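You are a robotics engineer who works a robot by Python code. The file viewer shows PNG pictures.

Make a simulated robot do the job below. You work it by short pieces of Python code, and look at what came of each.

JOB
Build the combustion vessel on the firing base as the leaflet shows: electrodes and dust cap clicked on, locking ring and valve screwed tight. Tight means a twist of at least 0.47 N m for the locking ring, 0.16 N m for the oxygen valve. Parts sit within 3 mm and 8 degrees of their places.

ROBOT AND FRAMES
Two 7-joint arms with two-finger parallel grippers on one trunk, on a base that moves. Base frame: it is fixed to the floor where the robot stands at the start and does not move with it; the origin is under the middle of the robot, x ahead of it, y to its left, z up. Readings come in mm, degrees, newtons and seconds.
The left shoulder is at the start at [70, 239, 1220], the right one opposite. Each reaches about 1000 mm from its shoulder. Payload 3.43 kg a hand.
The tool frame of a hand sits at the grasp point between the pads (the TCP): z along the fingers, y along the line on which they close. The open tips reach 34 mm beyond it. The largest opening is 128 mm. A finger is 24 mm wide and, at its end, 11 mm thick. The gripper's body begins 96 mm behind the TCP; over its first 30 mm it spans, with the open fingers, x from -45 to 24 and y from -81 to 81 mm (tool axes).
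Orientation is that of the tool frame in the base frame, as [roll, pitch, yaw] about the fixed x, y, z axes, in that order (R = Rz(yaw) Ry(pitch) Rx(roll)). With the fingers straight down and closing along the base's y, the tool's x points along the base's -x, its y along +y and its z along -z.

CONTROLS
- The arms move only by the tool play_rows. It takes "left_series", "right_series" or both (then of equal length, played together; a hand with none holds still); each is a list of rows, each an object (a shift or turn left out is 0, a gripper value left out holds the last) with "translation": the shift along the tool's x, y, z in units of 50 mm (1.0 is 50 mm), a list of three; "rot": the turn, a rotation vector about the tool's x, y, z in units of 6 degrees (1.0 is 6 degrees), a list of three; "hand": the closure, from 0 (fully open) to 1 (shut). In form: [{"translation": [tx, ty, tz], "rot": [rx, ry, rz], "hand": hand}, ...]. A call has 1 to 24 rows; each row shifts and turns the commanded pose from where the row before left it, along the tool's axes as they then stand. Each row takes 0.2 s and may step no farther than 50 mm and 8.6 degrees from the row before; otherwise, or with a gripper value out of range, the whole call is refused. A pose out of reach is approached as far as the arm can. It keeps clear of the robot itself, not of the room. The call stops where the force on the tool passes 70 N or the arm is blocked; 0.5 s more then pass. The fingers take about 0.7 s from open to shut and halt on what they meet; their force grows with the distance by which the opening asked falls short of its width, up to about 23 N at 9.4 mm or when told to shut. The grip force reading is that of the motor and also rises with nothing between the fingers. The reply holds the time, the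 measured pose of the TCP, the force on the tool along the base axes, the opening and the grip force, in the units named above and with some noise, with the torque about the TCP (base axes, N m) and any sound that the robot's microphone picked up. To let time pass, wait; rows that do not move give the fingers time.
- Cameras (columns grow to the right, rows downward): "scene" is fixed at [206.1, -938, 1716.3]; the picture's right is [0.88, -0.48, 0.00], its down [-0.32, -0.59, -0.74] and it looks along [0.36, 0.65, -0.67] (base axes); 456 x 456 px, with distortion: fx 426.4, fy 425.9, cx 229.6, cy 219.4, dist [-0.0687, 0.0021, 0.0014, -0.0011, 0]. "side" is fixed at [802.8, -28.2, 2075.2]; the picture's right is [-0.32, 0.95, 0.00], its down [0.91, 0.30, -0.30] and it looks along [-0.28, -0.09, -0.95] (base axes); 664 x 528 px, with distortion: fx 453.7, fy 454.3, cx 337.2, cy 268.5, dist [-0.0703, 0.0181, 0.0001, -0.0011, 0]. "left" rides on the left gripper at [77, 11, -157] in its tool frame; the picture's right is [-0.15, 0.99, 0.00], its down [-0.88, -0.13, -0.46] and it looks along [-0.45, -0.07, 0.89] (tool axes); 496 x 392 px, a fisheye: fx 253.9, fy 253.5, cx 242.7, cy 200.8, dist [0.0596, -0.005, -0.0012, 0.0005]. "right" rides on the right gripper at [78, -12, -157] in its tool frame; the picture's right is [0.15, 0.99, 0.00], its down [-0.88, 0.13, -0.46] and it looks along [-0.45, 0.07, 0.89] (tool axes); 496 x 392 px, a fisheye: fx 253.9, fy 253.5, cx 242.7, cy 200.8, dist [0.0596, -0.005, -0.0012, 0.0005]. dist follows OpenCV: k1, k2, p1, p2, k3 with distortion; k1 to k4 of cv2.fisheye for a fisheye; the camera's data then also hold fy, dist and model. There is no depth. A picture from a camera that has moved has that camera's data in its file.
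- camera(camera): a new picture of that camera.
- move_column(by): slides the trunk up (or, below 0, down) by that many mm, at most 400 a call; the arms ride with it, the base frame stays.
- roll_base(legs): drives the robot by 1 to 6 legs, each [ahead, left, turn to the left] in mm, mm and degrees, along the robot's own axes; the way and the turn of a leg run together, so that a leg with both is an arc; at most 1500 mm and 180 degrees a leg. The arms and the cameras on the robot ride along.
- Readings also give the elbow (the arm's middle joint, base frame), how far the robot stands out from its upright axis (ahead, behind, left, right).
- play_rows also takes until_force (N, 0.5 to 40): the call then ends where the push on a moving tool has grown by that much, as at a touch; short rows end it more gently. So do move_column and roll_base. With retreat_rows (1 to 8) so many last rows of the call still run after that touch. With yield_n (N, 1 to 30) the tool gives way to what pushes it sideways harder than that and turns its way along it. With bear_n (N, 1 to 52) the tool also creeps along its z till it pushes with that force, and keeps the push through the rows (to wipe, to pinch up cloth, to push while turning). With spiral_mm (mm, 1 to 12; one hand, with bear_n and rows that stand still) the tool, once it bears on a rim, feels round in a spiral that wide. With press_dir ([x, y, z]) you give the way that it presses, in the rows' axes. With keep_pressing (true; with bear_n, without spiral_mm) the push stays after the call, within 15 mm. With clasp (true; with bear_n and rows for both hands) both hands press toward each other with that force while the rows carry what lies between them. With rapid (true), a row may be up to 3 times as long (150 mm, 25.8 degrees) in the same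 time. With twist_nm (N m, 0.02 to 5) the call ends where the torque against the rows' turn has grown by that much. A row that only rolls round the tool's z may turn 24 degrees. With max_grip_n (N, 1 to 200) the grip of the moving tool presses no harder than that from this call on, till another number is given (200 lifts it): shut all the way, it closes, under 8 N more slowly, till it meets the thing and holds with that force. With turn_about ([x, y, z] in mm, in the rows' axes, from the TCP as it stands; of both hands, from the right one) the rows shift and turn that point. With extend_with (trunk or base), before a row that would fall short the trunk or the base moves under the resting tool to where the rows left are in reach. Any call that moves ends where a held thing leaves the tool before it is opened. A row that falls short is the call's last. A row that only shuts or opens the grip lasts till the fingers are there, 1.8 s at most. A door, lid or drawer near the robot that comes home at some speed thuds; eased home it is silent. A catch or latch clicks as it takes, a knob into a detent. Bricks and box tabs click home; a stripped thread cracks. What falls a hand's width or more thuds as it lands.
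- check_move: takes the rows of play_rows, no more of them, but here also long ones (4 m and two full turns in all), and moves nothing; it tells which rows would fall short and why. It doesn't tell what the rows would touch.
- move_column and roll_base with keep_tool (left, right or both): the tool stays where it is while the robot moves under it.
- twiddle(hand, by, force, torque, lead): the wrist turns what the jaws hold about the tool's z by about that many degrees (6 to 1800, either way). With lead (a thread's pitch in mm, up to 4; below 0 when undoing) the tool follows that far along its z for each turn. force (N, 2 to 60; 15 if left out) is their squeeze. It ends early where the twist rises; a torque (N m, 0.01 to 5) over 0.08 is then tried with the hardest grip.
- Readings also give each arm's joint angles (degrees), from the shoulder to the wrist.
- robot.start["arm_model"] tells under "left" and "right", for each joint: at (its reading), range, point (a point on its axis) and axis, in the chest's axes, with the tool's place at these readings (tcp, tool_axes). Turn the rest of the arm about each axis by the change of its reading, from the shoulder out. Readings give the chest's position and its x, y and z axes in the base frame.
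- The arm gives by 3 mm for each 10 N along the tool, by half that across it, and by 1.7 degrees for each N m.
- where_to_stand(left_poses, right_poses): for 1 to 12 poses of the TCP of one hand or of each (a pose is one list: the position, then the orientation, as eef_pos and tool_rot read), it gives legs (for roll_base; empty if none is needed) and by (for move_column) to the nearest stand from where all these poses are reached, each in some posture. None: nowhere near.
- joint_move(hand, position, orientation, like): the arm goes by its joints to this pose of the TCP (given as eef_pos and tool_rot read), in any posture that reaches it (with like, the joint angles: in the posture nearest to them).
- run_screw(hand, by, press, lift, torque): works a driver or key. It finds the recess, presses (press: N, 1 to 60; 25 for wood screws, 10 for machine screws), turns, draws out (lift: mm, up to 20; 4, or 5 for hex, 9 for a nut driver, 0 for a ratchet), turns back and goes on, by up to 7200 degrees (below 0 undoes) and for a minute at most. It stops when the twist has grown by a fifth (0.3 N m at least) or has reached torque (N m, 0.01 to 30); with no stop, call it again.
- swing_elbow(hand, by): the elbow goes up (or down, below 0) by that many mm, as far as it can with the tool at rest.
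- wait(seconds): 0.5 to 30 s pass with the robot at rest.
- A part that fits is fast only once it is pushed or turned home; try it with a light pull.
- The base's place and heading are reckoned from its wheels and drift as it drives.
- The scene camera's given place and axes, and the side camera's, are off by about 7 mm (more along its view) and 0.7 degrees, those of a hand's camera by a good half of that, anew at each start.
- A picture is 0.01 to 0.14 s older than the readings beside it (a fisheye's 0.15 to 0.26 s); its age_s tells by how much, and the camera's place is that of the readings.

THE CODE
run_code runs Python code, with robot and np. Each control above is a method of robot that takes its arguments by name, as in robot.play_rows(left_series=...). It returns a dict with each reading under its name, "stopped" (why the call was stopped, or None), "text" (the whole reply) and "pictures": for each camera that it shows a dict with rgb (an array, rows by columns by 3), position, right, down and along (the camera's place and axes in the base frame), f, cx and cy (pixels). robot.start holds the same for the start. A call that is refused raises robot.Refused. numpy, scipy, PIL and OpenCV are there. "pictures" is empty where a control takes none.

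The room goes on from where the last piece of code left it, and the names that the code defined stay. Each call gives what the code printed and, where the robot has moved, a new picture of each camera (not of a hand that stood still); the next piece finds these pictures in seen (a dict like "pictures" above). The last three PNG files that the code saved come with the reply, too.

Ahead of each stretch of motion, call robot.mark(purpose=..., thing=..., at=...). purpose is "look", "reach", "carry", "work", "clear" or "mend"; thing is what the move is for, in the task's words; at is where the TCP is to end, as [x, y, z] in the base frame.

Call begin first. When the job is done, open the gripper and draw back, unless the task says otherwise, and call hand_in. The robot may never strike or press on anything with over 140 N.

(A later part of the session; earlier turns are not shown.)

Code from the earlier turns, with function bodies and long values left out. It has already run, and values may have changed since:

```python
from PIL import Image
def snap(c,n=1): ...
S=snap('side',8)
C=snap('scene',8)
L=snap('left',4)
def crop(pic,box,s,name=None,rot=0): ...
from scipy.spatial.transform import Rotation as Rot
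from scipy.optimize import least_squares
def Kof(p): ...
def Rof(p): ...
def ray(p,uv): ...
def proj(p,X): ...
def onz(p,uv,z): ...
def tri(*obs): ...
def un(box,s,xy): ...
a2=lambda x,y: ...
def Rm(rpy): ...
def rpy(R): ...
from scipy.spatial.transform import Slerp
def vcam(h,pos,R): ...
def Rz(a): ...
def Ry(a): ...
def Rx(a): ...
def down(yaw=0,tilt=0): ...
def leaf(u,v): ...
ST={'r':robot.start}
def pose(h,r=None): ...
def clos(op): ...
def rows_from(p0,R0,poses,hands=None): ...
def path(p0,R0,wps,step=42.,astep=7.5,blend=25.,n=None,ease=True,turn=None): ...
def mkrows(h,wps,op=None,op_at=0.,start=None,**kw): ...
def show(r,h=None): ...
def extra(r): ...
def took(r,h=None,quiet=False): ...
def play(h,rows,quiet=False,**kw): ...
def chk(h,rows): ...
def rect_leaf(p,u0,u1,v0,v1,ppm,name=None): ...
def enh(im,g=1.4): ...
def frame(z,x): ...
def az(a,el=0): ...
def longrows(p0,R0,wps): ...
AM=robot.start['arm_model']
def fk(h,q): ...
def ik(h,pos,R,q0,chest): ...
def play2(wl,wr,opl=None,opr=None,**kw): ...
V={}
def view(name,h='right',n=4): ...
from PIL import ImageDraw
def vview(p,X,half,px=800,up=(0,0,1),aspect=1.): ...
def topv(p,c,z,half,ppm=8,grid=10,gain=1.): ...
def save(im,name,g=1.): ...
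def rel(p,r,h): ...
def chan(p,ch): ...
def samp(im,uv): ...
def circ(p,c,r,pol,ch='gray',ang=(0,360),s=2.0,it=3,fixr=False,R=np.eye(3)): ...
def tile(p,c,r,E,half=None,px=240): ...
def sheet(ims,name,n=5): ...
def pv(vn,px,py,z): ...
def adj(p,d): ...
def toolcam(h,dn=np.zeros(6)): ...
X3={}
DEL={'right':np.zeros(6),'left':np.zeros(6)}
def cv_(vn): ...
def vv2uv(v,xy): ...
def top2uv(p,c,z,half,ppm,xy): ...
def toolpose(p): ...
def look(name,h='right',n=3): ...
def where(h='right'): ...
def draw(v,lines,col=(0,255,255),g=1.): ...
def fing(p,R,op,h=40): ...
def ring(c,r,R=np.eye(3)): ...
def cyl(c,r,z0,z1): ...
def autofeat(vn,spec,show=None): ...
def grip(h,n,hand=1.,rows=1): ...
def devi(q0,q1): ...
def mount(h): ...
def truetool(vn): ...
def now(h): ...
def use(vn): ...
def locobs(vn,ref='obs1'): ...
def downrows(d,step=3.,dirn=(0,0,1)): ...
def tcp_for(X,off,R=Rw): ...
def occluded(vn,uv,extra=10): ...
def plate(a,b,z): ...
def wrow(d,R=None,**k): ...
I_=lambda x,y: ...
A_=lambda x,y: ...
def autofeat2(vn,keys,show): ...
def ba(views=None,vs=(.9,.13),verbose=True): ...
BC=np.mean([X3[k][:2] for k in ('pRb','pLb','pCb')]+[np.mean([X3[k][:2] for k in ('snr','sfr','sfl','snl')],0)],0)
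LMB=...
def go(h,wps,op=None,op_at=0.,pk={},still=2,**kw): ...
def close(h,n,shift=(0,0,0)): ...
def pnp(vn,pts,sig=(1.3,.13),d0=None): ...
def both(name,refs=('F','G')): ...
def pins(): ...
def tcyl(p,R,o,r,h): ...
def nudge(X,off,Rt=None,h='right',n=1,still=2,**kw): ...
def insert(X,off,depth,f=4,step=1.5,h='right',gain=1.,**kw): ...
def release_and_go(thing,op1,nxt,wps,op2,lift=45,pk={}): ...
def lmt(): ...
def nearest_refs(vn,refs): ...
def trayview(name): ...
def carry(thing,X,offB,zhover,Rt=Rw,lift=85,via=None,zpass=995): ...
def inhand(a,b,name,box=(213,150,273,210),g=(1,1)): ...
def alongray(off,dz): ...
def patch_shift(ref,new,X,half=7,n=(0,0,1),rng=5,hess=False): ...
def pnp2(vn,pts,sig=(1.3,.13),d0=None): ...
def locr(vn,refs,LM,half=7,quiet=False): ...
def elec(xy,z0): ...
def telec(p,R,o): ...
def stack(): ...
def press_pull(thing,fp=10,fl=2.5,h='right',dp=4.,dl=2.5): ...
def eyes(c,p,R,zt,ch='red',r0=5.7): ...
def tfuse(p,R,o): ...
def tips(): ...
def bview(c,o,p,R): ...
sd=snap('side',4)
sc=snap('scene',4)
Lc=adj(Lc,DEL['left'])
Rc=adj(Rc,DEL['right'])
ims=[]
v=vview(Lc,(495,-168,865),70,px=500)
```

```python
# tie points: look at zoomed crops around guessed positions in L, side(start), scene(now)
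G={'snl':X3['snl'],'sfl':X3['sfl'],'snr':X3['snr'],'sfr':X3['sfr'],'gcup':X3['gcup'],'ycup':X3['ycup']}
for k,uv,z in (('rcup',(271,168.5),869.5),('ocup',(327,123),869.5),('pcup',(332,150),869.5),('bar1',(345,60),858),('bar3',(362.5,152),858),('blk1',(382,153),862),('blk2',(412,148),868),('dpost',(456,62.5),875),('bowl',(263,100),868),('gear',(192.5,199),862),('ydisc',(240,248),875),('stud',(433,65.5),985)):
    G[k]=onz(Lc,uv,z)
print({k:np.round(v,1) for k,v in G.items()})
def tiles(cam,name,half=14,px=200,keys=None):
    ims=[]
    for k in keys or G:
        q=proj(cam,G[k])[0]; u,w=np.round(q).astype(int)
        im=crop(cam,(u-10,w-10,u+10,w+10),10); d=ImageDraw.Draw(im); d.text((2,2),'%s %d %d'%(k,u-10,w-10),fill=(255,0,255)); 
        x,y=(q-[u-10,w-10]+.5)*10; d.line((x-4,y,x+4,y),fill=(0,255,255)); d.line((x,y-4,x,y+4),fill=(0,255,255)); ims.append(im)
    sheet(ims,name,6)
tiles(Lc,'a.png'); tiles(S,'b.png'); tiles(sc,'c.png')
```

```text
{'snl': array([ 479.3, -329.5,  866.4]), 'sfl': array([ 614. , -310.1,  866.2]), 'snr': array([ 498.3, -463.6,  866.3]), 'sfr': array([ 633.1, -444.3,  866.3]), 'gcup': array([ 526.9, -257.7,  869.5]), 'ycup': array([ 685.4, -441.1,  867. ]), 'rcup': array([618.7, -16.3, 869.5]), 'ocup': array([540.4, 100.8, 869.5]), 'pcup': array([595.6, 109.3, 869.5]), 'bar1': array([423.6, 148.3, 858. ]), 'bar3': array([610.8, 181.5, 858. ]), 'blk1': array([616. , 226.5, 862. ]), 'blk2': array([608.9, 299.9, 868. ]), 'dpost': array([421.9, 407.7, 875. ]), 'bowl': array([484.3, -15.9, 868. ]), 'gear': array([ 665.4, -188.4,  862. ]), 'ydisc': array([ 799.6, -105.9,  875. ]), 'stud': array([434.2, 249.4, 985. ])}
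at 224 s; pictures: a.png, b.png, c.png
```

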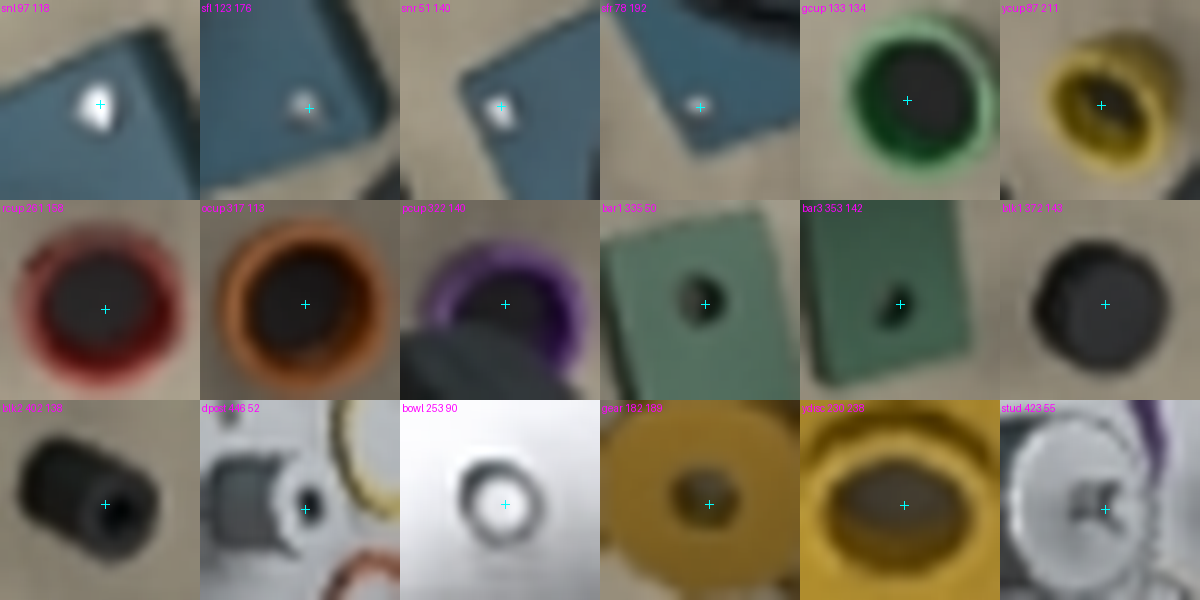

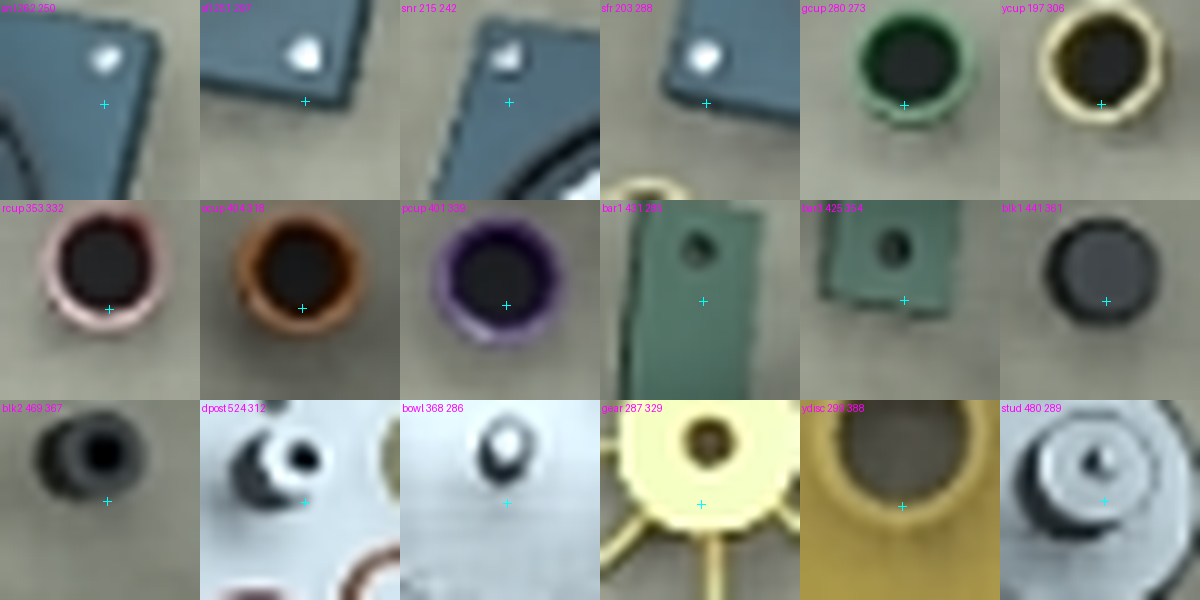

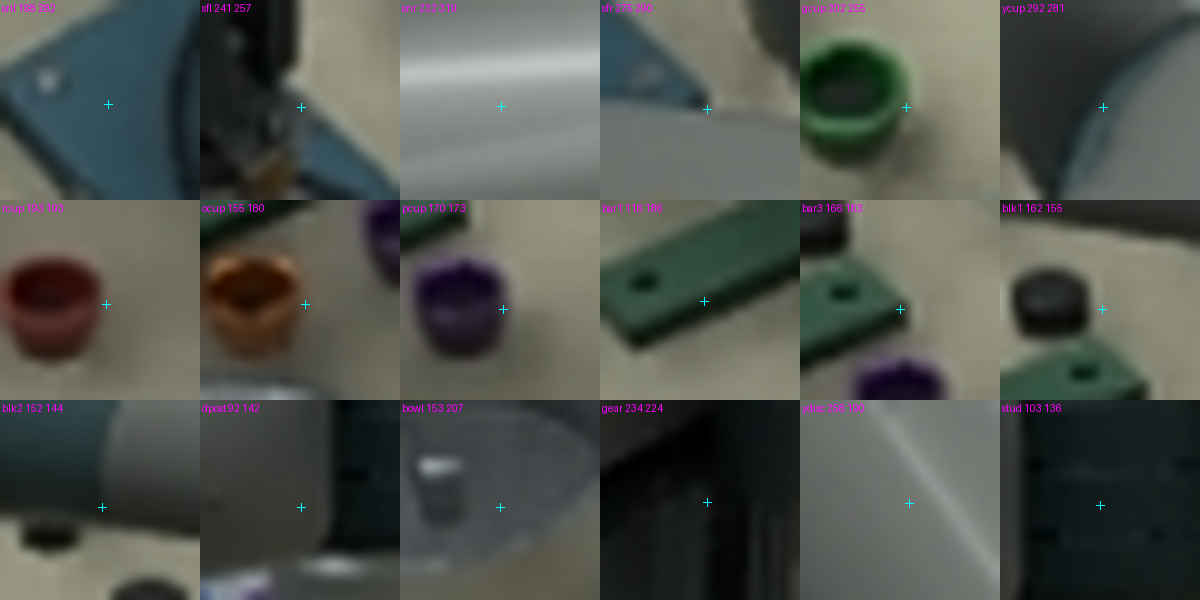

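```python
pk={'L':dict(snl=(97,107),sfl=(105,104),snr=(100,111),sfr=(98,105),gcup=(119,102),ycup=(104,112),rcup=(100,108),ocup=(103,107),bar1=(101,100),bar3=(95,107),blk2=(118,112),dpost=(109,107),bowl=(102,105),stud=(113,103)),
'S':dict(snl=(105,57),sfl=(105,55),snr=(107,57),sfr=(105,56),gcup=(112,66),ycup=(102,60),rcup=(104,68),ocup=(101,72),pcup=(101,77),bar1=(98,48),bar3=(95,47),blk2=(103,53),dpost=(104,58),bowl=(107,42),stud=(102,62)),
'C':dict(snl=(48,79),sfr=(50,73),gcup=(50,83),rcup=(52,88),ocup=(53,85),pcup=(60,88),bar1=(44,82),bar3=(44,92),bowl=(39,66))}
cams={'L':Lc,'S':S,'C':sc}; obs=[]
for cn in pk:
    for k,(a,b) in pk[cn].items():
        o_=np.round(proj(cams[cn],G[k])[0])-10; obs.append((cn,k,o_+np.array([a,b])/10-.5))
vv=vview(C,(425,250,910),110,px=500); d=ray(vv,(232,92))[0]; obs.append(('C','stud',proj(C,C['position']+d*1000)[0]))
free=[k for k in G if k not in ('snl','sfl','snr','sfr') and sum(o[1]==k for o in obs)>=2]
def unpack(x):
    cs={cn:adj(cams[cn],x[6*i:6*i+6]) for i,cn in enumerate('LSC')}; Pt=dict(G); Pt.update({k:x[18+3*i:21+3*i] for i,k in enumerate(free)}); return cs,Pt
def f(x):
    cs,Pt=unpack(x); r=[(proj(cs[cn],Pt[k])[0]-uv)/.3 for cn,k,uv in obs]
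    pr=[x[:3]/2.5,x[3:6]/.3,x[6:9]/7,x[9:12]/.7,x[12:15]/7,x[15:18]/.7,(Pt['gcup']-X3['gcup'])/1.5,(Pt['ycup']-X3['ycup'])/1.5,[(Pt[k][2]-868)/1.5 for k in ('rcup','ocup','pcup')],[(Pt['bar1'][2]-Pt['bar3'][2])/.7]]
    return np.concatenate(r+pr)
o_=least_squares(f,np.r_[np.zeros(18),np.concatenate([G[k] for k in free])],loss='soft_l1')
CS,Pt=unpack(o_.x); print(np.round(o_.x[:18].reshape(3,6),2)); print({k:np.round(Pt[k],1) for k in free})
print([(cn,k,np.round(np.linalg.norm(proj(CS[cn],Pt[k])[0]-uv),1)) for cn,k,uv in obs])
DS=o_.x[6:12].copy(); DC=o_.x[12:18].copy(); Lf=CS['L']
def side(n=3): return adj(snap('side',n),DS)
def scene(n=3): return adj(snap('scene',n),DC)
VB=Pt['stud'][:2].copy()
def body(xy,z0): return cyl(xy,42,z0,z0+6)+cyl(xy,35,z0+6,z0+110)+cyl(xy,14.5,z0+110,z0+124)+cyl(xy,3,z0+124,z0+134)
ims=[]
for cam in (Lf,CS['S'],adj(C,DC)):
    v=vview(cam,(*VB,915),90,px=500); ims.append(draw(v,body(VB,849),g=1.2))
for cam in (Lf,CS['S'],adj(C,DC)):
    v=vview(cam,(*VB,915),90,px=500); ims.append(draw(v,[],g=1.2))
sheet(ims,'a.png',3)
```

```text
[[ 0.91 -0.04  0.87  0.04  0.08 -0.11]
 [ 0.77  0.26  0.06  0.58  0.02  0.01]
 [ 9.05  4.81 -3.47  0.1  -0.37 -0.54]]
{'gcup': array([ 528. , -255.6,  867.6]), 'ycup': array([ 686.3, -440.6,  867.4]), 'rcup': array([619.8, -16.8, 867.7]), 'ocup': array([542.3, 101.4, 868.2]), 'pcup': array([600.9, 109.9, 868.7]), 'bar1': array([423.7, 146.2, 862.3]), 'bar3': array([610.6, 178.3, 862.1]), 'blk2': array([609.8, 298.2, 874.6]), 'dpost': array([423. , 407.5, 876.3]), 'bowl': array([483.8, -16.9, 879.3]), 'stud': array([434.9, 251. , 982.9])}
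[('L', 'snl', np.float64(0.2)), ('L', 'sfl', np.float64(0.6)), ('L', 'snr', np.float64(0.3)), ('L', 'sfr', np.float64(0.4)), ('L', 'gcup', np.float64(0.1)), ('L', 'ycup', np.float64(0.2)), ('L', 'rcup', np.float64(0.2)), ('L', 'ocup', np.float64(0.3)), ('L', 'bar1', np.float64(0.2)), ('L', 'bar3', np.float64(0.1)), ('L', 'blk2', np.float64(0.1)), ('L', 'dpost', np.float64(0.1)), ('L', 'bowl', np.float64(0.1)), ('L', 'stud', np.float64(0.8)), ('S', 'snl', np.float64(0.2)), ('S', 'sfl', np.float64(0.0)), ('S', 'snr', np.float64(0.2)), ('S', 'sfr', np.float64(0.1)), ('S', 'gcup', np.float64(0.2)), ('S', 'ycup', np.float64(0.1)), ('S', 'rcup', np.float64(0.2)), ('S', 'ocup', np.float64(0.2)), ('S', 'pcup', np.float64(0.1)), ('S', 'bar1', np.float64(0.1)), ('S', 'bar3', np.float64(0.1)), ('S', 'blk2', np.float64(0.1)), ('S', 'dpost', np.float64(0.1)), ('S', 'bowl', np.float64(0.2)), ('S', 'stud', np.float64(0.3)), ('C', 'snl', np.float64(0.4)), ('C', 'sfr', np.float64(0.2)), ('C', 'gcup', np.float64(0.2)), ('C', 'rcup', np.float64(0.1)), ('C', 'ocup', np.float64(0.4)), ('C', 'pcup', np.float64(0.1)), ('C', 'bar1', np.float64(0.3)), ('C', 'bar3', np.float64(0.2)), ('C', 'bowl', np.float64(0.1)), ('C', 'stud', np.float64(0.6))]
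at 224 s; pictures: a.png
```

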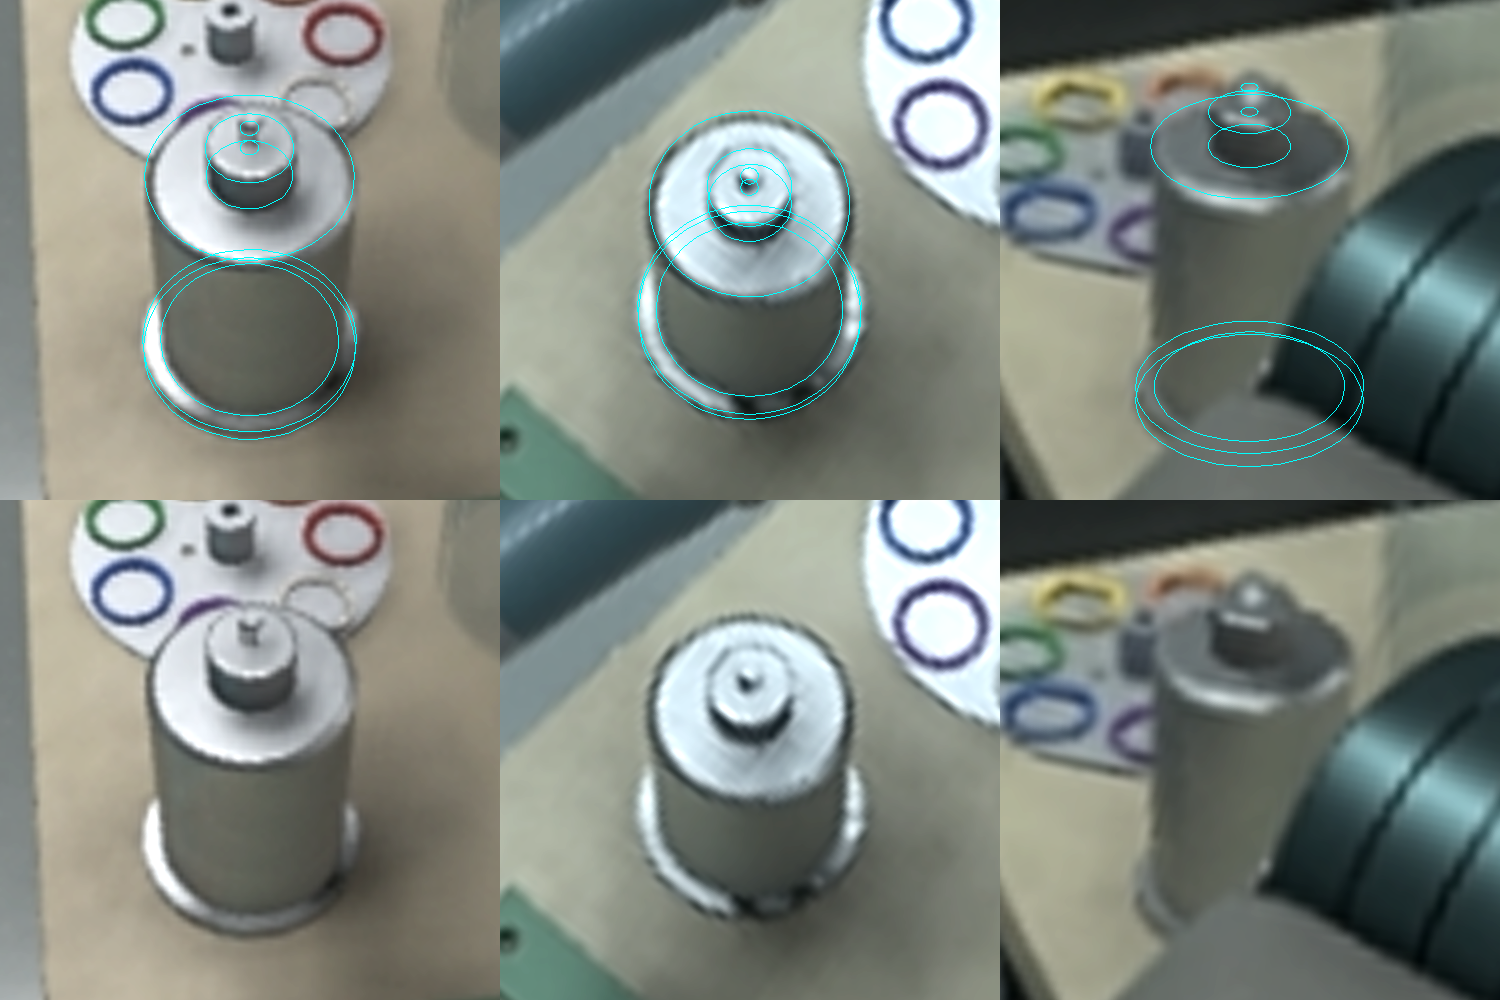

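```python
print(AM['left']['range'],AM['right']['range'],robot.start['left_joint angles'],robot.start['left_tool_rot'])
chest=np.array(ST['r']['chest position'])
def sim(h,poses,q0=None,every=1):
    q=np.array(ST['r'][h+'_joint angles'] if q0 is None else q0,float)
    for i,(a,b) in enumerate(poses):
        q,e,el=ik(h,a,b,q,chest)
        if i%every==0 or i==len(poses)-1 or e>1: print(i,np.round(a),np.round(q),'err %.1f'%e,'elbow',np.round(el))
    return q
p0,R0=pose('left')
wl=[(np.array([600,-150,1060.]),Slerp([0,1],Rot.from_matrix([R0,down(30)]))(.35).as_matrix()),(np.array([435,251,1075.]),down(30))]
poses,u=path(p0,R0,wl,step=42,blend=80)
q1=sim('left',poses,every=2)
print('carry'); poses,u=path(np.array([435,251,1075.]),down(30),[(np.array([470,0,1130.]),down(20)),(np.array([556,-387,1100.]),down(8))],step=42,blend=80)
q2=sim('left',poses,q1,every=3)
poses,u=path(np.array([556,-387,1100.]),down(8),[(np.array([556,-387,990.]),down(8))]); q3=sim('left',poses,q2,every=9)
```

```text
[[-66.0, 170.0], [-23.0, 147.0], [-147.0, 147.0], [2.0, 144.0], [-164.0, 164.0], [-115.0, 115.0], [-172.0, 172.0]] [[-66.0, 170.0], [-23.0, 147.0], [-147.0, 147.0], [2.0, 144.0], [-164.0, 164.0], [-115.0, 115.0], [-172.0, 172.0]] [113.4, 9.2, -88.7, 94.4, -66.7, 93.0, -93.8] [-180.0, 0.0, -179.8]
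0 [ 658. -292. 1002.] [  67.   38.  -74.   86.  -45.   52. -162.] err 0.0 elbow [ 420.  149. 1092.]
2 [ 630. -223. 1030.] [  75.   48.  -79.   98.  -52.   52. -146.] err 0.0 elbow [ 389.  209. 1152.]
4 [ 601. -154. 1053.] [  83.   56.  -83.  105.  -59.   58. -133.] err 0.0 elbow [ 350.  251. 1198.]
6 [ 572.  -82. 1063.] [  88.   64.  -84.  109.  -62.   65. -127.] err 0.0 elbow [ 304.  283. 1221.]
8 [ 542.   -9. 1065.] [  92.   71.  -85.  112.  -66.   74. -124.] err 0.0 elbow [ 257.  307. 1233.]
10 [ 512.   64. 1068.] [  94.   77.  -86.  113.  -70.   83. -123.] err 0.0 elbow [ 213.  323. 1238.]
12 [ 482.  138. 1071.] [  97.   83.  -85.  113.  -75.   91. -124.] err 0.0 elbow [ 172.  334. 1238.]
14 [ 452.  211. 1073.] [  98.   88.  -85.  112.  -81.   99. -126.] err 0.0 elbow [ 136.  339. 1235.]
16 [ 435.  251. 1075.] [  98.   90.  -85.  111.  -85.  103. -128.] err 0.0 elbow [ 119.  341. 1233.]
carry
0 [ 438.  231. 1079.] [  99.   89.  -84.  113.  -84.  103. -126.] err 0.0 elbow [ 128.  340. 1235.]
3 [ 455.  108. 1106.] [ 101.   77.  -83.  123.  -78.  104. -109.] err 0.0 elbow [ 210.  324. 1253.]
6 [ 474.  -14. 1125.] [103.  61. -82. 125. -73. 102. -94.] err 0.0 elbow [ 314.  273. 1282.]
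9 [ 500. -137. 1119.] [102.  44. -83. 122. -74.  98. -84.] err 0.0 elbow [ 412.  184. 1299.]
12 [ 528. -260. 1110.] [101.  26. -85. 112. -77.  96. -81.] err 0.0 elbow [ 478.   72. 1305.]
15 [ 553. -373. 1101.] [100.  11. -86.  98. -79.  95. -84.] err 0.0 elbow [ 507.  -39. 1304.]
16 [ 556. -387. 1100.] [100.   9. -86.  95. -79.  94. -85.] err 0.0 elbow [ 508.  -54. 1304.]
0 [ 556. -387. 1081.] [ 99.   9. -87.  96. -81.  93. -84.] err 0.0 elbow [ 510.  -53. 1292.]
3 [ 556. -387.  990.] [ 92.   9. -92.  98. -88.  88. -83.] err 0.0 elbow [ 515.  -52. 1238.]
at 224 s; pictures: none, as the robot has not moved
```

```python
offR=np.array([0,0,27.])
for h,q0 in (('left',q3),('right',None)):
    print(h)
    ys=list(range(0,241,30)); qq=sim(h,[(tcp_for([*BC,893],offR,down(y,-23)),down(y,-23)) for y in ys],q0)
    print('back'); ys=list(range(0,-241,-30)); qq=sim(h,[(tcp_for([*BC,893],offR,down(y,-23)),down(y,-23)) for y in ys],q0)
p,R=now('right'); o=cv_('oAQ3')
v=vview(o,p+[0,0,75],110,px=900)
pal=[[p+R@np.array(c_) for c_ in ((24,81,z),(24,-81,z),(-45,-81,z),(-45,81,z),(24,81,z))] for z in (-96,-126)]
draw(v,pal,g=1.7).save('a.png')
```

```text
left
0 [ 567. -387.  918.] [  81.    5.  -90.   74.  -77.   95. -110.] err 0.0 elbow [ 511.  -83. 1158.]
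1 [ 565. -382.  918.] [ 79.  12. -88.  83. -77.  84. -80.] err 0.0 elbow [ 506.  -28. 1150.]
2 [ 561. -378.  918.] [ 78.  19. -87.  95. -85.  74. -47.] err 0.0 elbow [ 494.   21. 1142.]
3 [ 556. -376.  918.] [  76.   22.  -86.  106. -100.   70.   -7.] err 0.0 elbow [ 483.   46. 1127.]
4 [ 551. -378.  918.] [  72.   21.  -83.  114. -117.   77.   32.] err 0.0 elbow [ 479.   38. 1103.]
5 [ 547. -382.  918.] [  69.   16.  -82.  117. -128.   92.   65.] err 0.0 elbow [ 482.   -2. 1080.]
6 [ 545. -387.  918.] [  66.    8.  -80.  113. -133.  108.   93.] err 0.0 elbow [ 482.  -59. 1058.]
7 [ 547. -392.  918.] [  69.    2.  -83.  104. -128.  115.  123.] err 0.0 elbow [ 491. -105. 1080.]
8 [ 551. -396.  918.] [  75.   -2.  -87.   93. -115.  115.  152.] err 0.0 elbow [ 500. -138. 1117.]
back
0 [ 567. -387.  918.] [  81.    5.  -90.   74.  -77.   95. -110.] err 0.0 elbow [ 511.  -83. 1158.]
1 [ 565. -392.  918.] [  83.   -1.  -93.   70.  -80.  102. -137.] err 0.0 elbow [ 511. -130. 1170.]
2 [ 561. -396.  918.] [  85.   -5.  -97.   73.  -86.  104. -161.] err 0.0 elbow [ 509. -156. 1183.]
3 [ 556. -397.  918.] [  91.   -5. -106.   88.  -90.   96. -172.] err 30.5 elbow [ 510. -159. 1228.]
4 [ 551. -396.  918.] [ 123.  -23. -141.  109.  -91.   46. -172.] err 69.8 elbow [ 425. -273. 1414.]
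5 [ 547. -392.  918.] [ 128.  -23. -147.  119. -122.   33. -172.] err 66.9 elbow [ 408. -271. 1444.]
6 [ 545. -387.  918.] [ 132.  -23. -147.  126. -146.   34. -172.] err 76.1 elbow [ 394. -271. 1464.]
7 [ 547. -382.  918.] [ 138.  -23. -147.  128. -164.   24. -172.] err 114.0 elbow [ 365. -270. 1497.]
8 [ 551. -378.  918.] [ 140.  -23. -147.  127. -164.   20. -172.] err 204.9 elbow [ 355. -270. 1507.]
right
0 [ 567. -387.  918.] [  75.   20.  -82.   86.  -82.  102. -112.] err 0.0 elbow [ 489. -680. 1129.]
1 [ 565. -382.  918.] [  78.   14.  -86.   85.  -86.  107. -137.] err 0.0 elbow [ 501. -642. 1142.]
2 [ 561. -378.  918.] [  80.   12.  -91.   90.  -92.  109. -161.] err 0.0 elbow [ 507. -620. 1156.]
3 [ 556. -376.  918.] [  97.    8. -113.  103.  -90.   90. -172.] err 27.6 elbow [ 514. -593. 1266.]
4 [ 551. -378.  918.] [ 123.  -13. -147.  120. -100.   45. -172.] err 51.9 elbow [ 446. -451. 1432.]
5 [ 547. -382.  918.] [ 124.  -13. -147.  130. -126.   49. -172.] err 65.5 elbow [ 445. -455. 1436.]
6 [ 545. -387.  918.] [ 130.  -19. -147.  138. -140.   50. -172.] err 107.6 elbow [ 411. -407. 1460.]
7 [ 547. -392.  918.] [ 142.  -23. -147.  142. -159.   38. -172.] err 163.7 elbow [ 348. -382. 1514.]
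8 [ 551. -396.  918.] [ 145.  -23. -147.  142. -164.   34. -172.] err 237.2 elbow [ 330. -382. 1529.]
back
0 [ 567. -387.  918.] [  75.   20.  -82.   86.  -82.  102. -112.] err 0.0 elbow [ 489. -680. 1129.]
1 [ 565. -392.  918.] [ 73.  26. -78.  93. -82.  92. -84.] err 0.0 elbow [ 470. -727. 1117.]
2 [ 561. -396.  918.] [ 70.  33. -76. 102. -87.  83. -54.] err 0.0 elbow [ 445. -771. 1106.]
3 [ 556. -397.  918.] [ 66.  37. -73. 113. -99.  77. -18.] err 0.0 elbow [ 423. -797. 1091.]
4 [ 551. -396.  918.] [  62.   36.  -70.  122. -115.   82.   19.] err 0.0 elbow [ 414. -795. 1067.]
5 [ 547. -392.  918.] [  59.   31.  -68.  126. -129.   95.   53.] err 0.0 elbow [ 421. -759. 1038.]
6 [ 545. -387.  918.] [  56.   22.  -67.  125. -137.  112.   82.] err 0.0 elbow [ 433. -701. 1011.]
7 [ 547. -382.  918.] [  68.   18.  -80.  119. -128.  115.  120.] err 0.0 elbow [ 475. -668. 1074.]
8 [ 551. -378.  918.] [  74.   14.  -86.  109. -115.  115.  151.] err 0.0 elbow [ 496. -635. 1116.]
at 224 s; pictures: a.png
```

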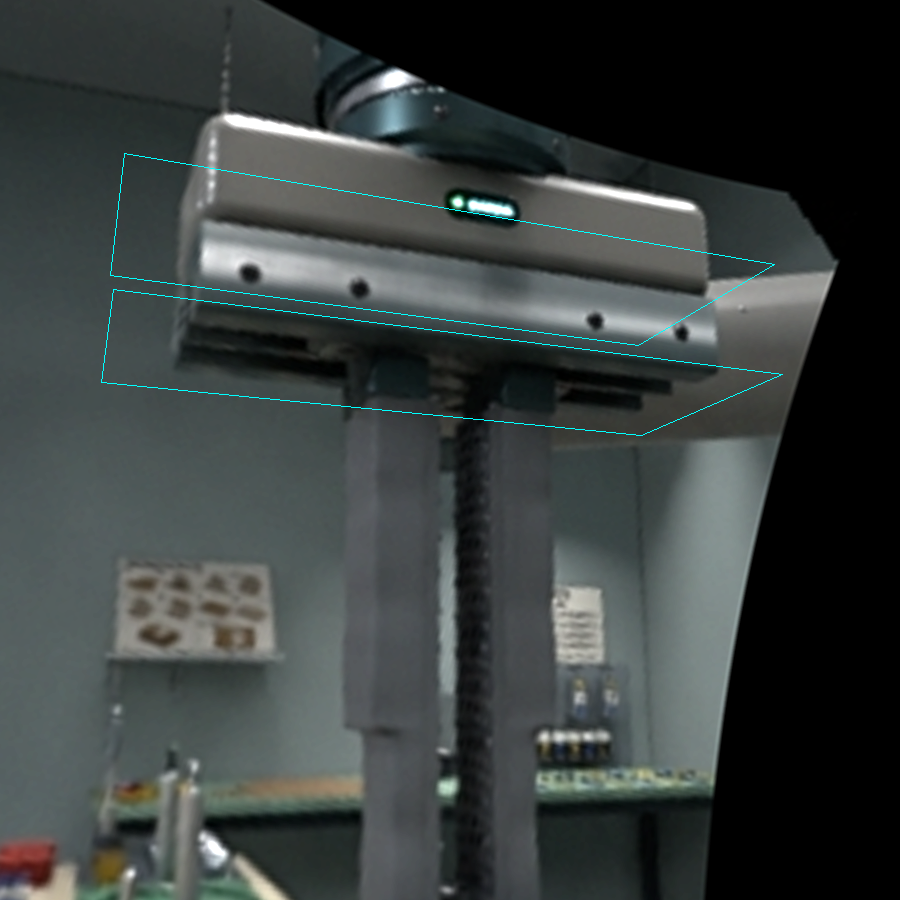

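```python
def camat(h,p,R):
    m=mount(h); q=dict(m); q['position']=p+R@m['position']
    for k in ('right','down','along'): q[k]=R@m[k]
    return q
def Rx_(a): return Rot.from_euler('x',a,degrees=True).as_matrix()
for pw,yw,rl in (((612,-615,960),8,25),((612,-620,945),15,32),((612,-625,940),25,30)):
    Rq=Rx_(rl)@down(yw); cm=camat('right',np.array(pw,float),Rq)
    print(pw,yw,rl,cm['position'],np.round(proj(cm,[[*BC,z] for z in (865,900,990,1030,1070)])).tolist(),np.round(proj(cm,X3['valve'])))
    p,R=pose('right'); poses,u=path(p,R,[(p+[0,0,40],R),(np.array(pw,float),Rq)]); sim('right',poses,every=30)
```

```text
(612, -615, 960) 8 25 [ 538.33 -699.93 1090.91] [[366.0, 136.0], [384.0, 146.0], [441.0, 177.0], [470.0, 195.0], [501.0, 215.0]] [[178. 149.]]
0 [ 557. -386. 1033.] [ 89.  24. -83. 109. -88.  97. -15.] err 0.0 elbow [ 490. -714. 1229.]
14 [ 612. -615.  960.] [  73.   57.  -74.  100.  -79.   77. -149.] err 0.0 elbow [ 336. -910. 1160.]
(612, -620, 945) 15 32 [ 541.52 -727.72 1059.91] [[355.0, 145.0], [373.0, 157.0], [426.0, 193.0], [452.0, 213.0], [478.0, 234.0]] [[180. 148.]]
0 [ 557. -386. 1033.] [ 89.  24. -83. 109. -88.  97. -15.] err 0.0 elbow [ 490. -714. 1229.]
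15 [ 612. -620.  945.] [  68.   59.  -72.   97.  -74.   73. -163.] err 0.0 elbow [ 321. -917. 1146.]
(612, -625, 940) 25 30 [ 547.88 -738.85 1052.71] [[357.0, 170.0], [373.0, 184.0], [419.0, 228.0], [441.0, 250.0], [463.0, 274.0]] [[193. 143.]]
0 [ 557. -386. 1033.] [ 89.  24. -83. 109. -88.  97. -15.] err 0.0 elbow [ 490. -714. 1229.]
16 [ 612. -625.  940.] [  67.   59.  -70.   97.  -76.   74. -172.] err 0.0 elbow [ 321. -916. 1142.]
at 224 s; pictures: none, as the robot has not moved
```

```python
p,R=now('right')
robot.mark(purpose='clear',thing='baffle plate',at=list(p+[0,0,40]))
r=play('right',[{'hand':clos(22)},{},wrow([0,0,10],R),wrow([0,0,22],R)],quiet=True)
RW=Rx_(30)@down(8); PW=np.array([612,-618,950.])
p,R=pose('right'); p0,R0=pose('left')
wr=[(p+[15,-90,15],Slerp([0,1],Rot.from_matrix([R,RW]))(.3).as_matrix()),(PW,RW)]
wl=[(np.array([600,-150,1060.]),Slerp([0,1],Rot.from_matrix([R0,down(30)]))(.35).as_matrix()),(np.array([445,215,1075.]),down(30)),(np.array([435.2,251,1025.]),down(30))]
a=mkrows('left',wl,op=98,op_at=1.0,blend=60); n=len(a); b=mkrows('right',wr,op=40,op_at=1.0,blend=40,n=n); print(n,len(b))
print(robot.check_move(left_series=a,right_series=b)['text'])
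robot.mark(purpose='reach',thing='vessel body',at=[435,251,940])
r=took(robot.play_rows(left_series=a+[{}]*3,right_series=b+[{}]*3))
print(r['left_joint angles'],r['left_elbow'],r['right_joint angles'],r['right_elbow'])
cl=look('BL1','left'); cr=look('BR1','right')
v=vview(cl,(*VB,915),80,px=700,up=now('left')[1][:,0]); a_=draw(v,body(VB,850.5))
v=vview(cr,(*BC,925),80,px=700); b_=draw(v,tips()+cyl(BC,43,863.5,892),g=1.2)
sheet([a_,b_],'a.png')
```

```text
17 17
every row is in reach
left t 230.1 pos [434.6, 251.6, 1023.6] rot [180.0, 0.1, -150.2] F [-0.3, -0.3, -0.7] T [-0.03, -0.02, 0.01] op 97.6 g 0.0
right t 230.1 pos [613.6, -616.9, 950.3] rot [150.0, 4.0, -173.5] F [0.2, 0.0, 0.8] T [0.01, -0.02, 0.0] op 40.1 g 0.1
  >> left joints allow a turn about the tool's z of: [40.0, -300.0] | right joints allow a turn about the tool's z of: [330.0, -20.0]
[90.0, 91.6, -83.2, 112.0, -87.5, 96.1, -129.5] [107.6, 339.7, 1223.0] [69.3, 58.0, -70.0, 98.2, -76.3, 75.0, -152.2] [324.2, -917.4, 1138.2]
at 230 s; pictures: scene, right, left, side, a.png
```

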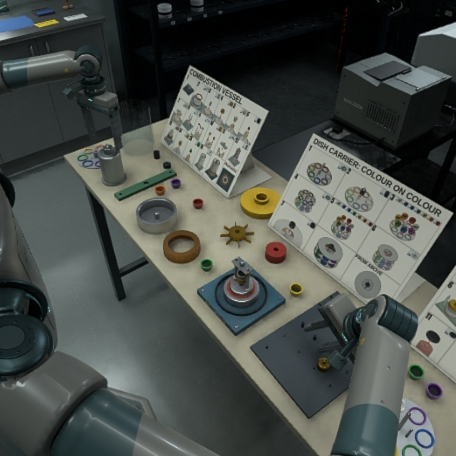

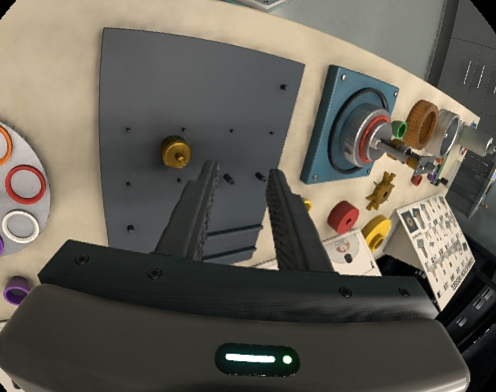

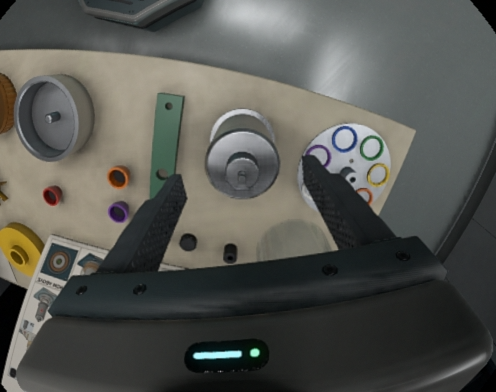

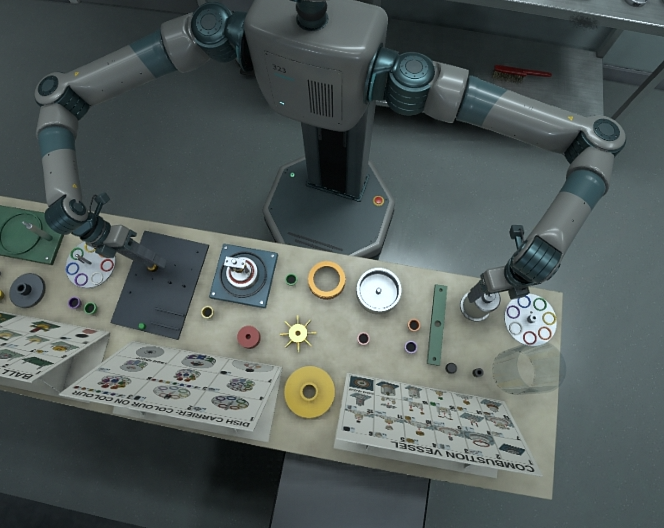

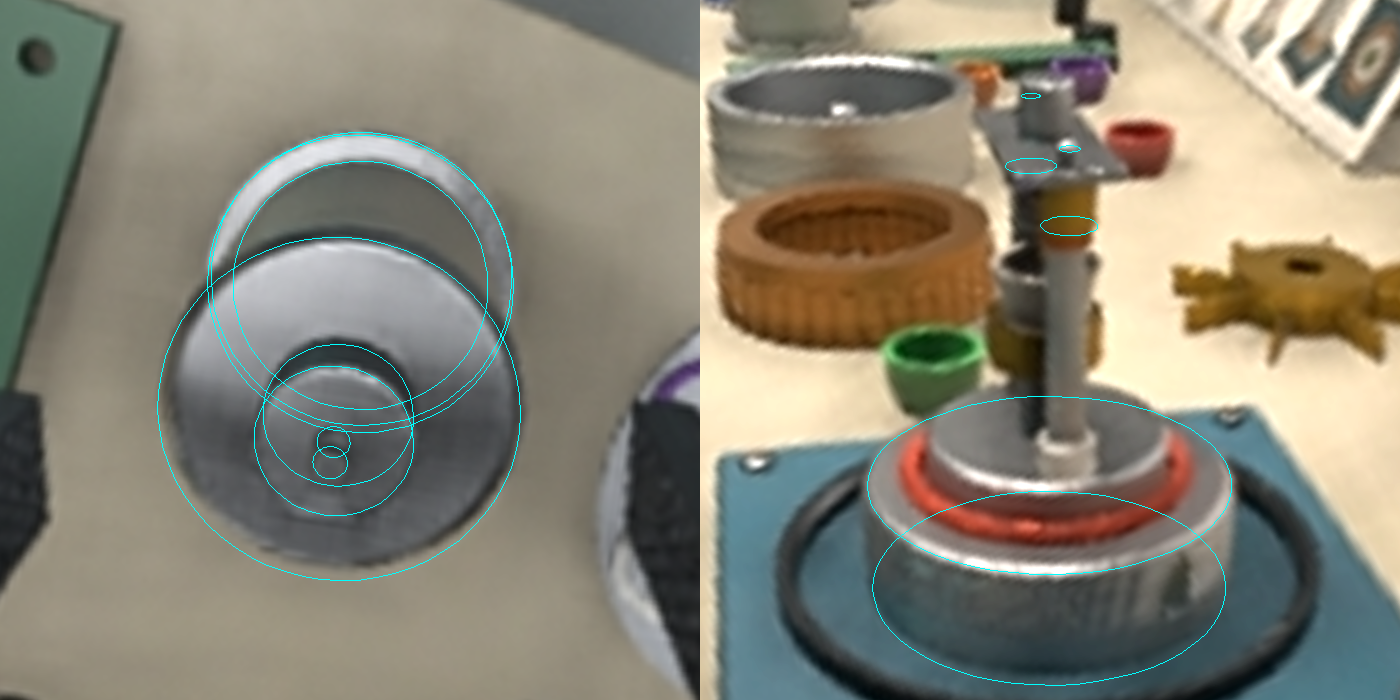

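```python
p,R=now('left'); print(p,rpy(R),pose('left')[0])
azx=np.degrees(np.arctan2(R[1,0],R[0,0])); print(azx)
f1=circ(cl,[*VB,856.5],42,-1,'gray',(azx-75,azx+75),2.5); print('flange',f1[:3])
for z in (952,955,958):
    t1=circ(cl,[VB[0]-1,VB[1],z],34,1,'gray',(azx+80,azx+280),3); print('top',z,t1[:3])
v=vview(cl,(*VB,940),50,px=900,up=R[:,0]); save(v,'a.png',1.3)
sc=scene(3); sd=side(3)
ims=[draw(vview(cam,(*VB,915),90,px=600),body(VB,850.5),g=1.3) for cam in (sc,cr)]
sheet(ims,'b.png')
```

```text
[ 434.71  250.73 1023.61] [-179.81    0.06 -149.93] [ 434.6  251.6 1023.6]
-149.92606061258996
flange (array([434.65, 250.58, 856.5 ]), np.float64(41.608181301641864), 0.15208388858862493)
top 952 (array([435.28, 251.18, 952.  ]), np.float64(36.070096862516195), 0.20599805335567795)
top 955 (array([434.25, 250.81, 955.  ]), np.float64(35.59816795684525), 0.18006921932547412)
top 958 (array([433.29, 250.45, 958.  ]), np.float64(35.12120489705786), 0.18005915479852433)
at 230 s; pictures: a.png, b.png
```

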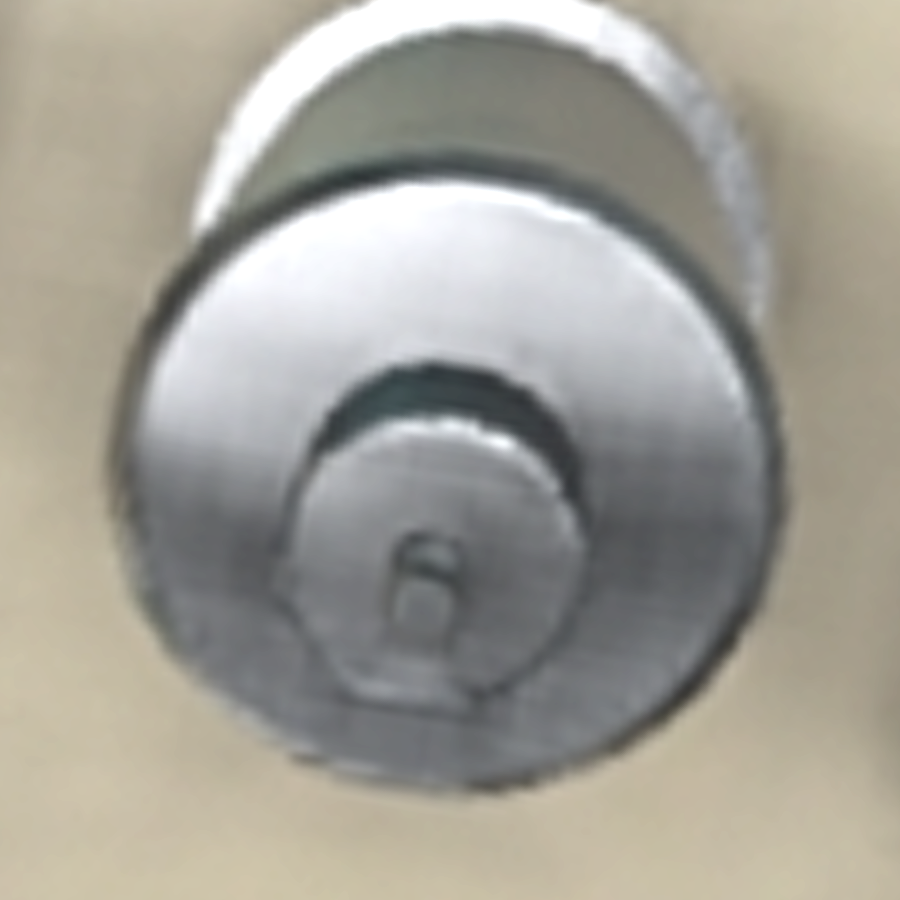

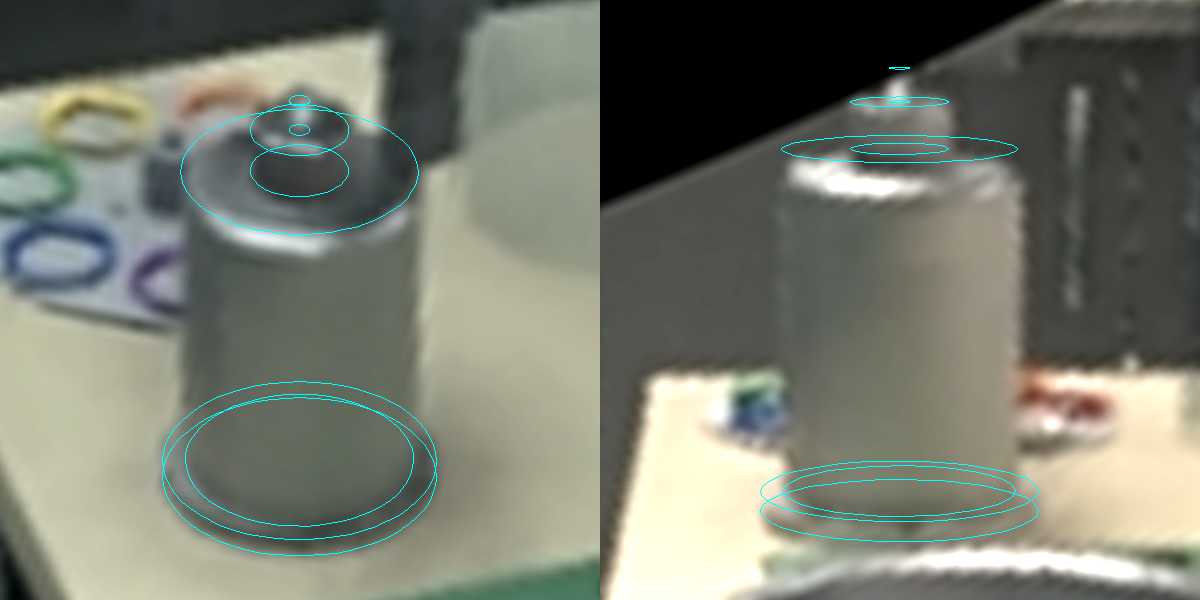

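```python
VB=np.array([434.7,250.7])
r=go('left',[(np.array([*VB,931.]),down(30))],op=86,pk=dict(step=30),still=1)
r=play('left',[{'hand':1.},{},{}],max_grip_n=200)
cl=look('BL2','left'); p,R=now('left'); print(p,rpy(R))
f1=circ(cl,[*VB,856.5],41.6,-1,'gray',(azx-60,azx+60),2.); print('flange',f1[:3],R.T@(f1[0]-p))
t1=circ(cl,[*VB,954],35.6,1,'gray',((azx+130,azx+230),(azx+50,azx+62),(azx-62,azx-50)),2.); print('top',t1[:3],R.T@(t1[0]-p))
v=vview(cl,(*VB,930),60,px=900,up=R[:,0]); draw(v,[ring(f1[0],f1[1]),ring(t1[0],t1[1])],g=1.3).save('a.png')
```

```text
left t 231.6 pos [434.0, 251.1, 933.1] rot [180.0, 0.0, -150.2] F [-0.6, -0.3, -0.2] T [0.02, -0.02, 0.0] op 85.8 g 0.0
  >> left joints allow a turn about the tool's z of: [40.0, -300.0]
left t 232.6 pos [434.0, 251.2, 932.9] rot [179.9, 0.1, -150.2] F [0.2, -0.2, 2.7] T [0.52, 0.32, 0.07] op 71.7 g 22.5
  >> left joints allow a turn about the tool's z of: [40.0, -300.0]
[433.84 251.49 934.07] [ 179.99    0.06 -149.93]
flange (array([434.41, 252.89, 856.5 ]), np.float64(42.08472783683745), 0.14690001153808907) [-1.12  0.92 77.57]
top (array([434.59, 251.98, 954.  ]), np.float64(37.31504123682676), 0.20267565464744847) [ -0.92   0.05 -19.93]
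at 233 s; pictures: scene, left, side, a.png
```

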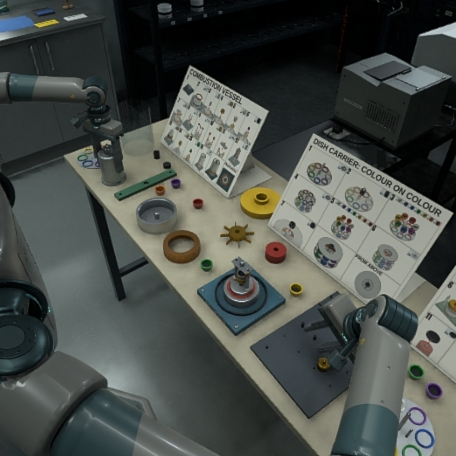

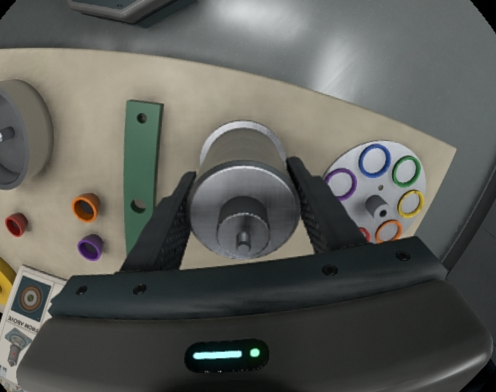

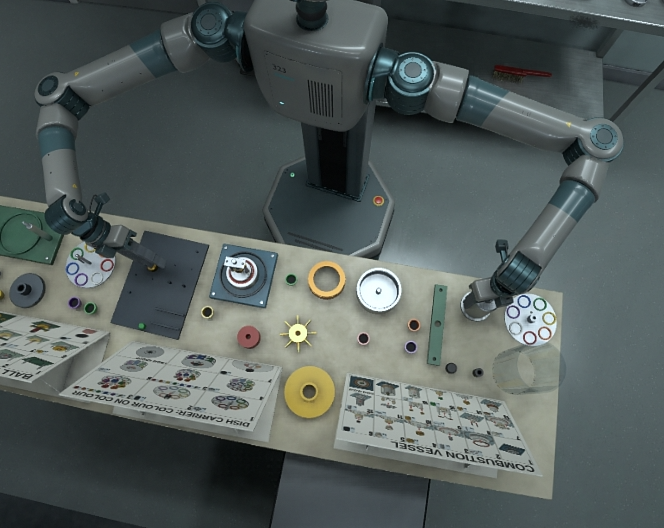

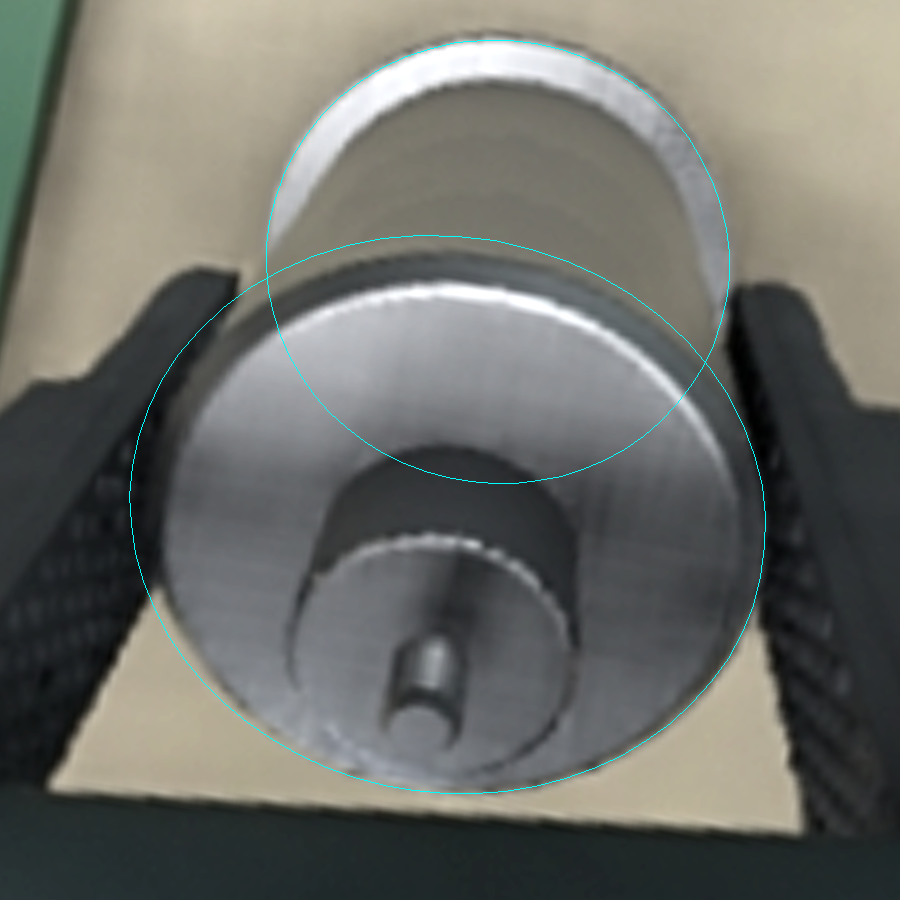

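```python
r=robot.camera(camera='left'); print(r['text']); print(ST['r']['text'])
```

```text
taken
time_s: 232.6
left_eef_pos: [434.0, 251.2, 932.9]
left_tool_rot: [179.9, 0.1, -150.2]
left_wrist_force: [0.2, -0.2, 2.7]
left_mean force: [0.79, 0.47, 0.43]
left_torque: [0.52, 0.32, 0.07]
left_opening: 71.7
left_gripper_force: 22.5
left_joint angles: [80.9, 91.6, -89.0, 112.0, -93.0, 82.2, -129.3]
left_elbow: [107.2, 335.3, 1219.1]
right_eef_pos: [613.7, -616.9, 950.3]
right_tool_rot: [150.0, 4.0, -173.5]
right_wrist_force: [0.0, 0.1, 0.0]
right_mean force: [0.28, -0.08, 0.13]
right_torque: [0.0, 0.02, 0.0]
right_opening: 40.1
right_gripper_force: 0.0
right_joint angles: [69.3, 58.0, -70.0, 98.2, -76.3, 75.0, -152.2]
right_elbow: [324.2, -917.4, 1138.2]
left joints allow a turn about the tool's z of: [40.0, -300.0]
trunk travel left (down, up): [-700.0, 240.0]
robot x, y, heading: [14.9, -329.5, -0.2]
stands out: [653.0, 299.0, 736.0, 667.0]
chest position: [18.3, -329.5, 1219.3]
chest axes: [[1.0, -0.0022, -0.003], [0.0022, 1.0, -0.0006], [0.0031, 0.0006, 1.0]]
at 233 s; pictures: none, as the robot has not moved
```

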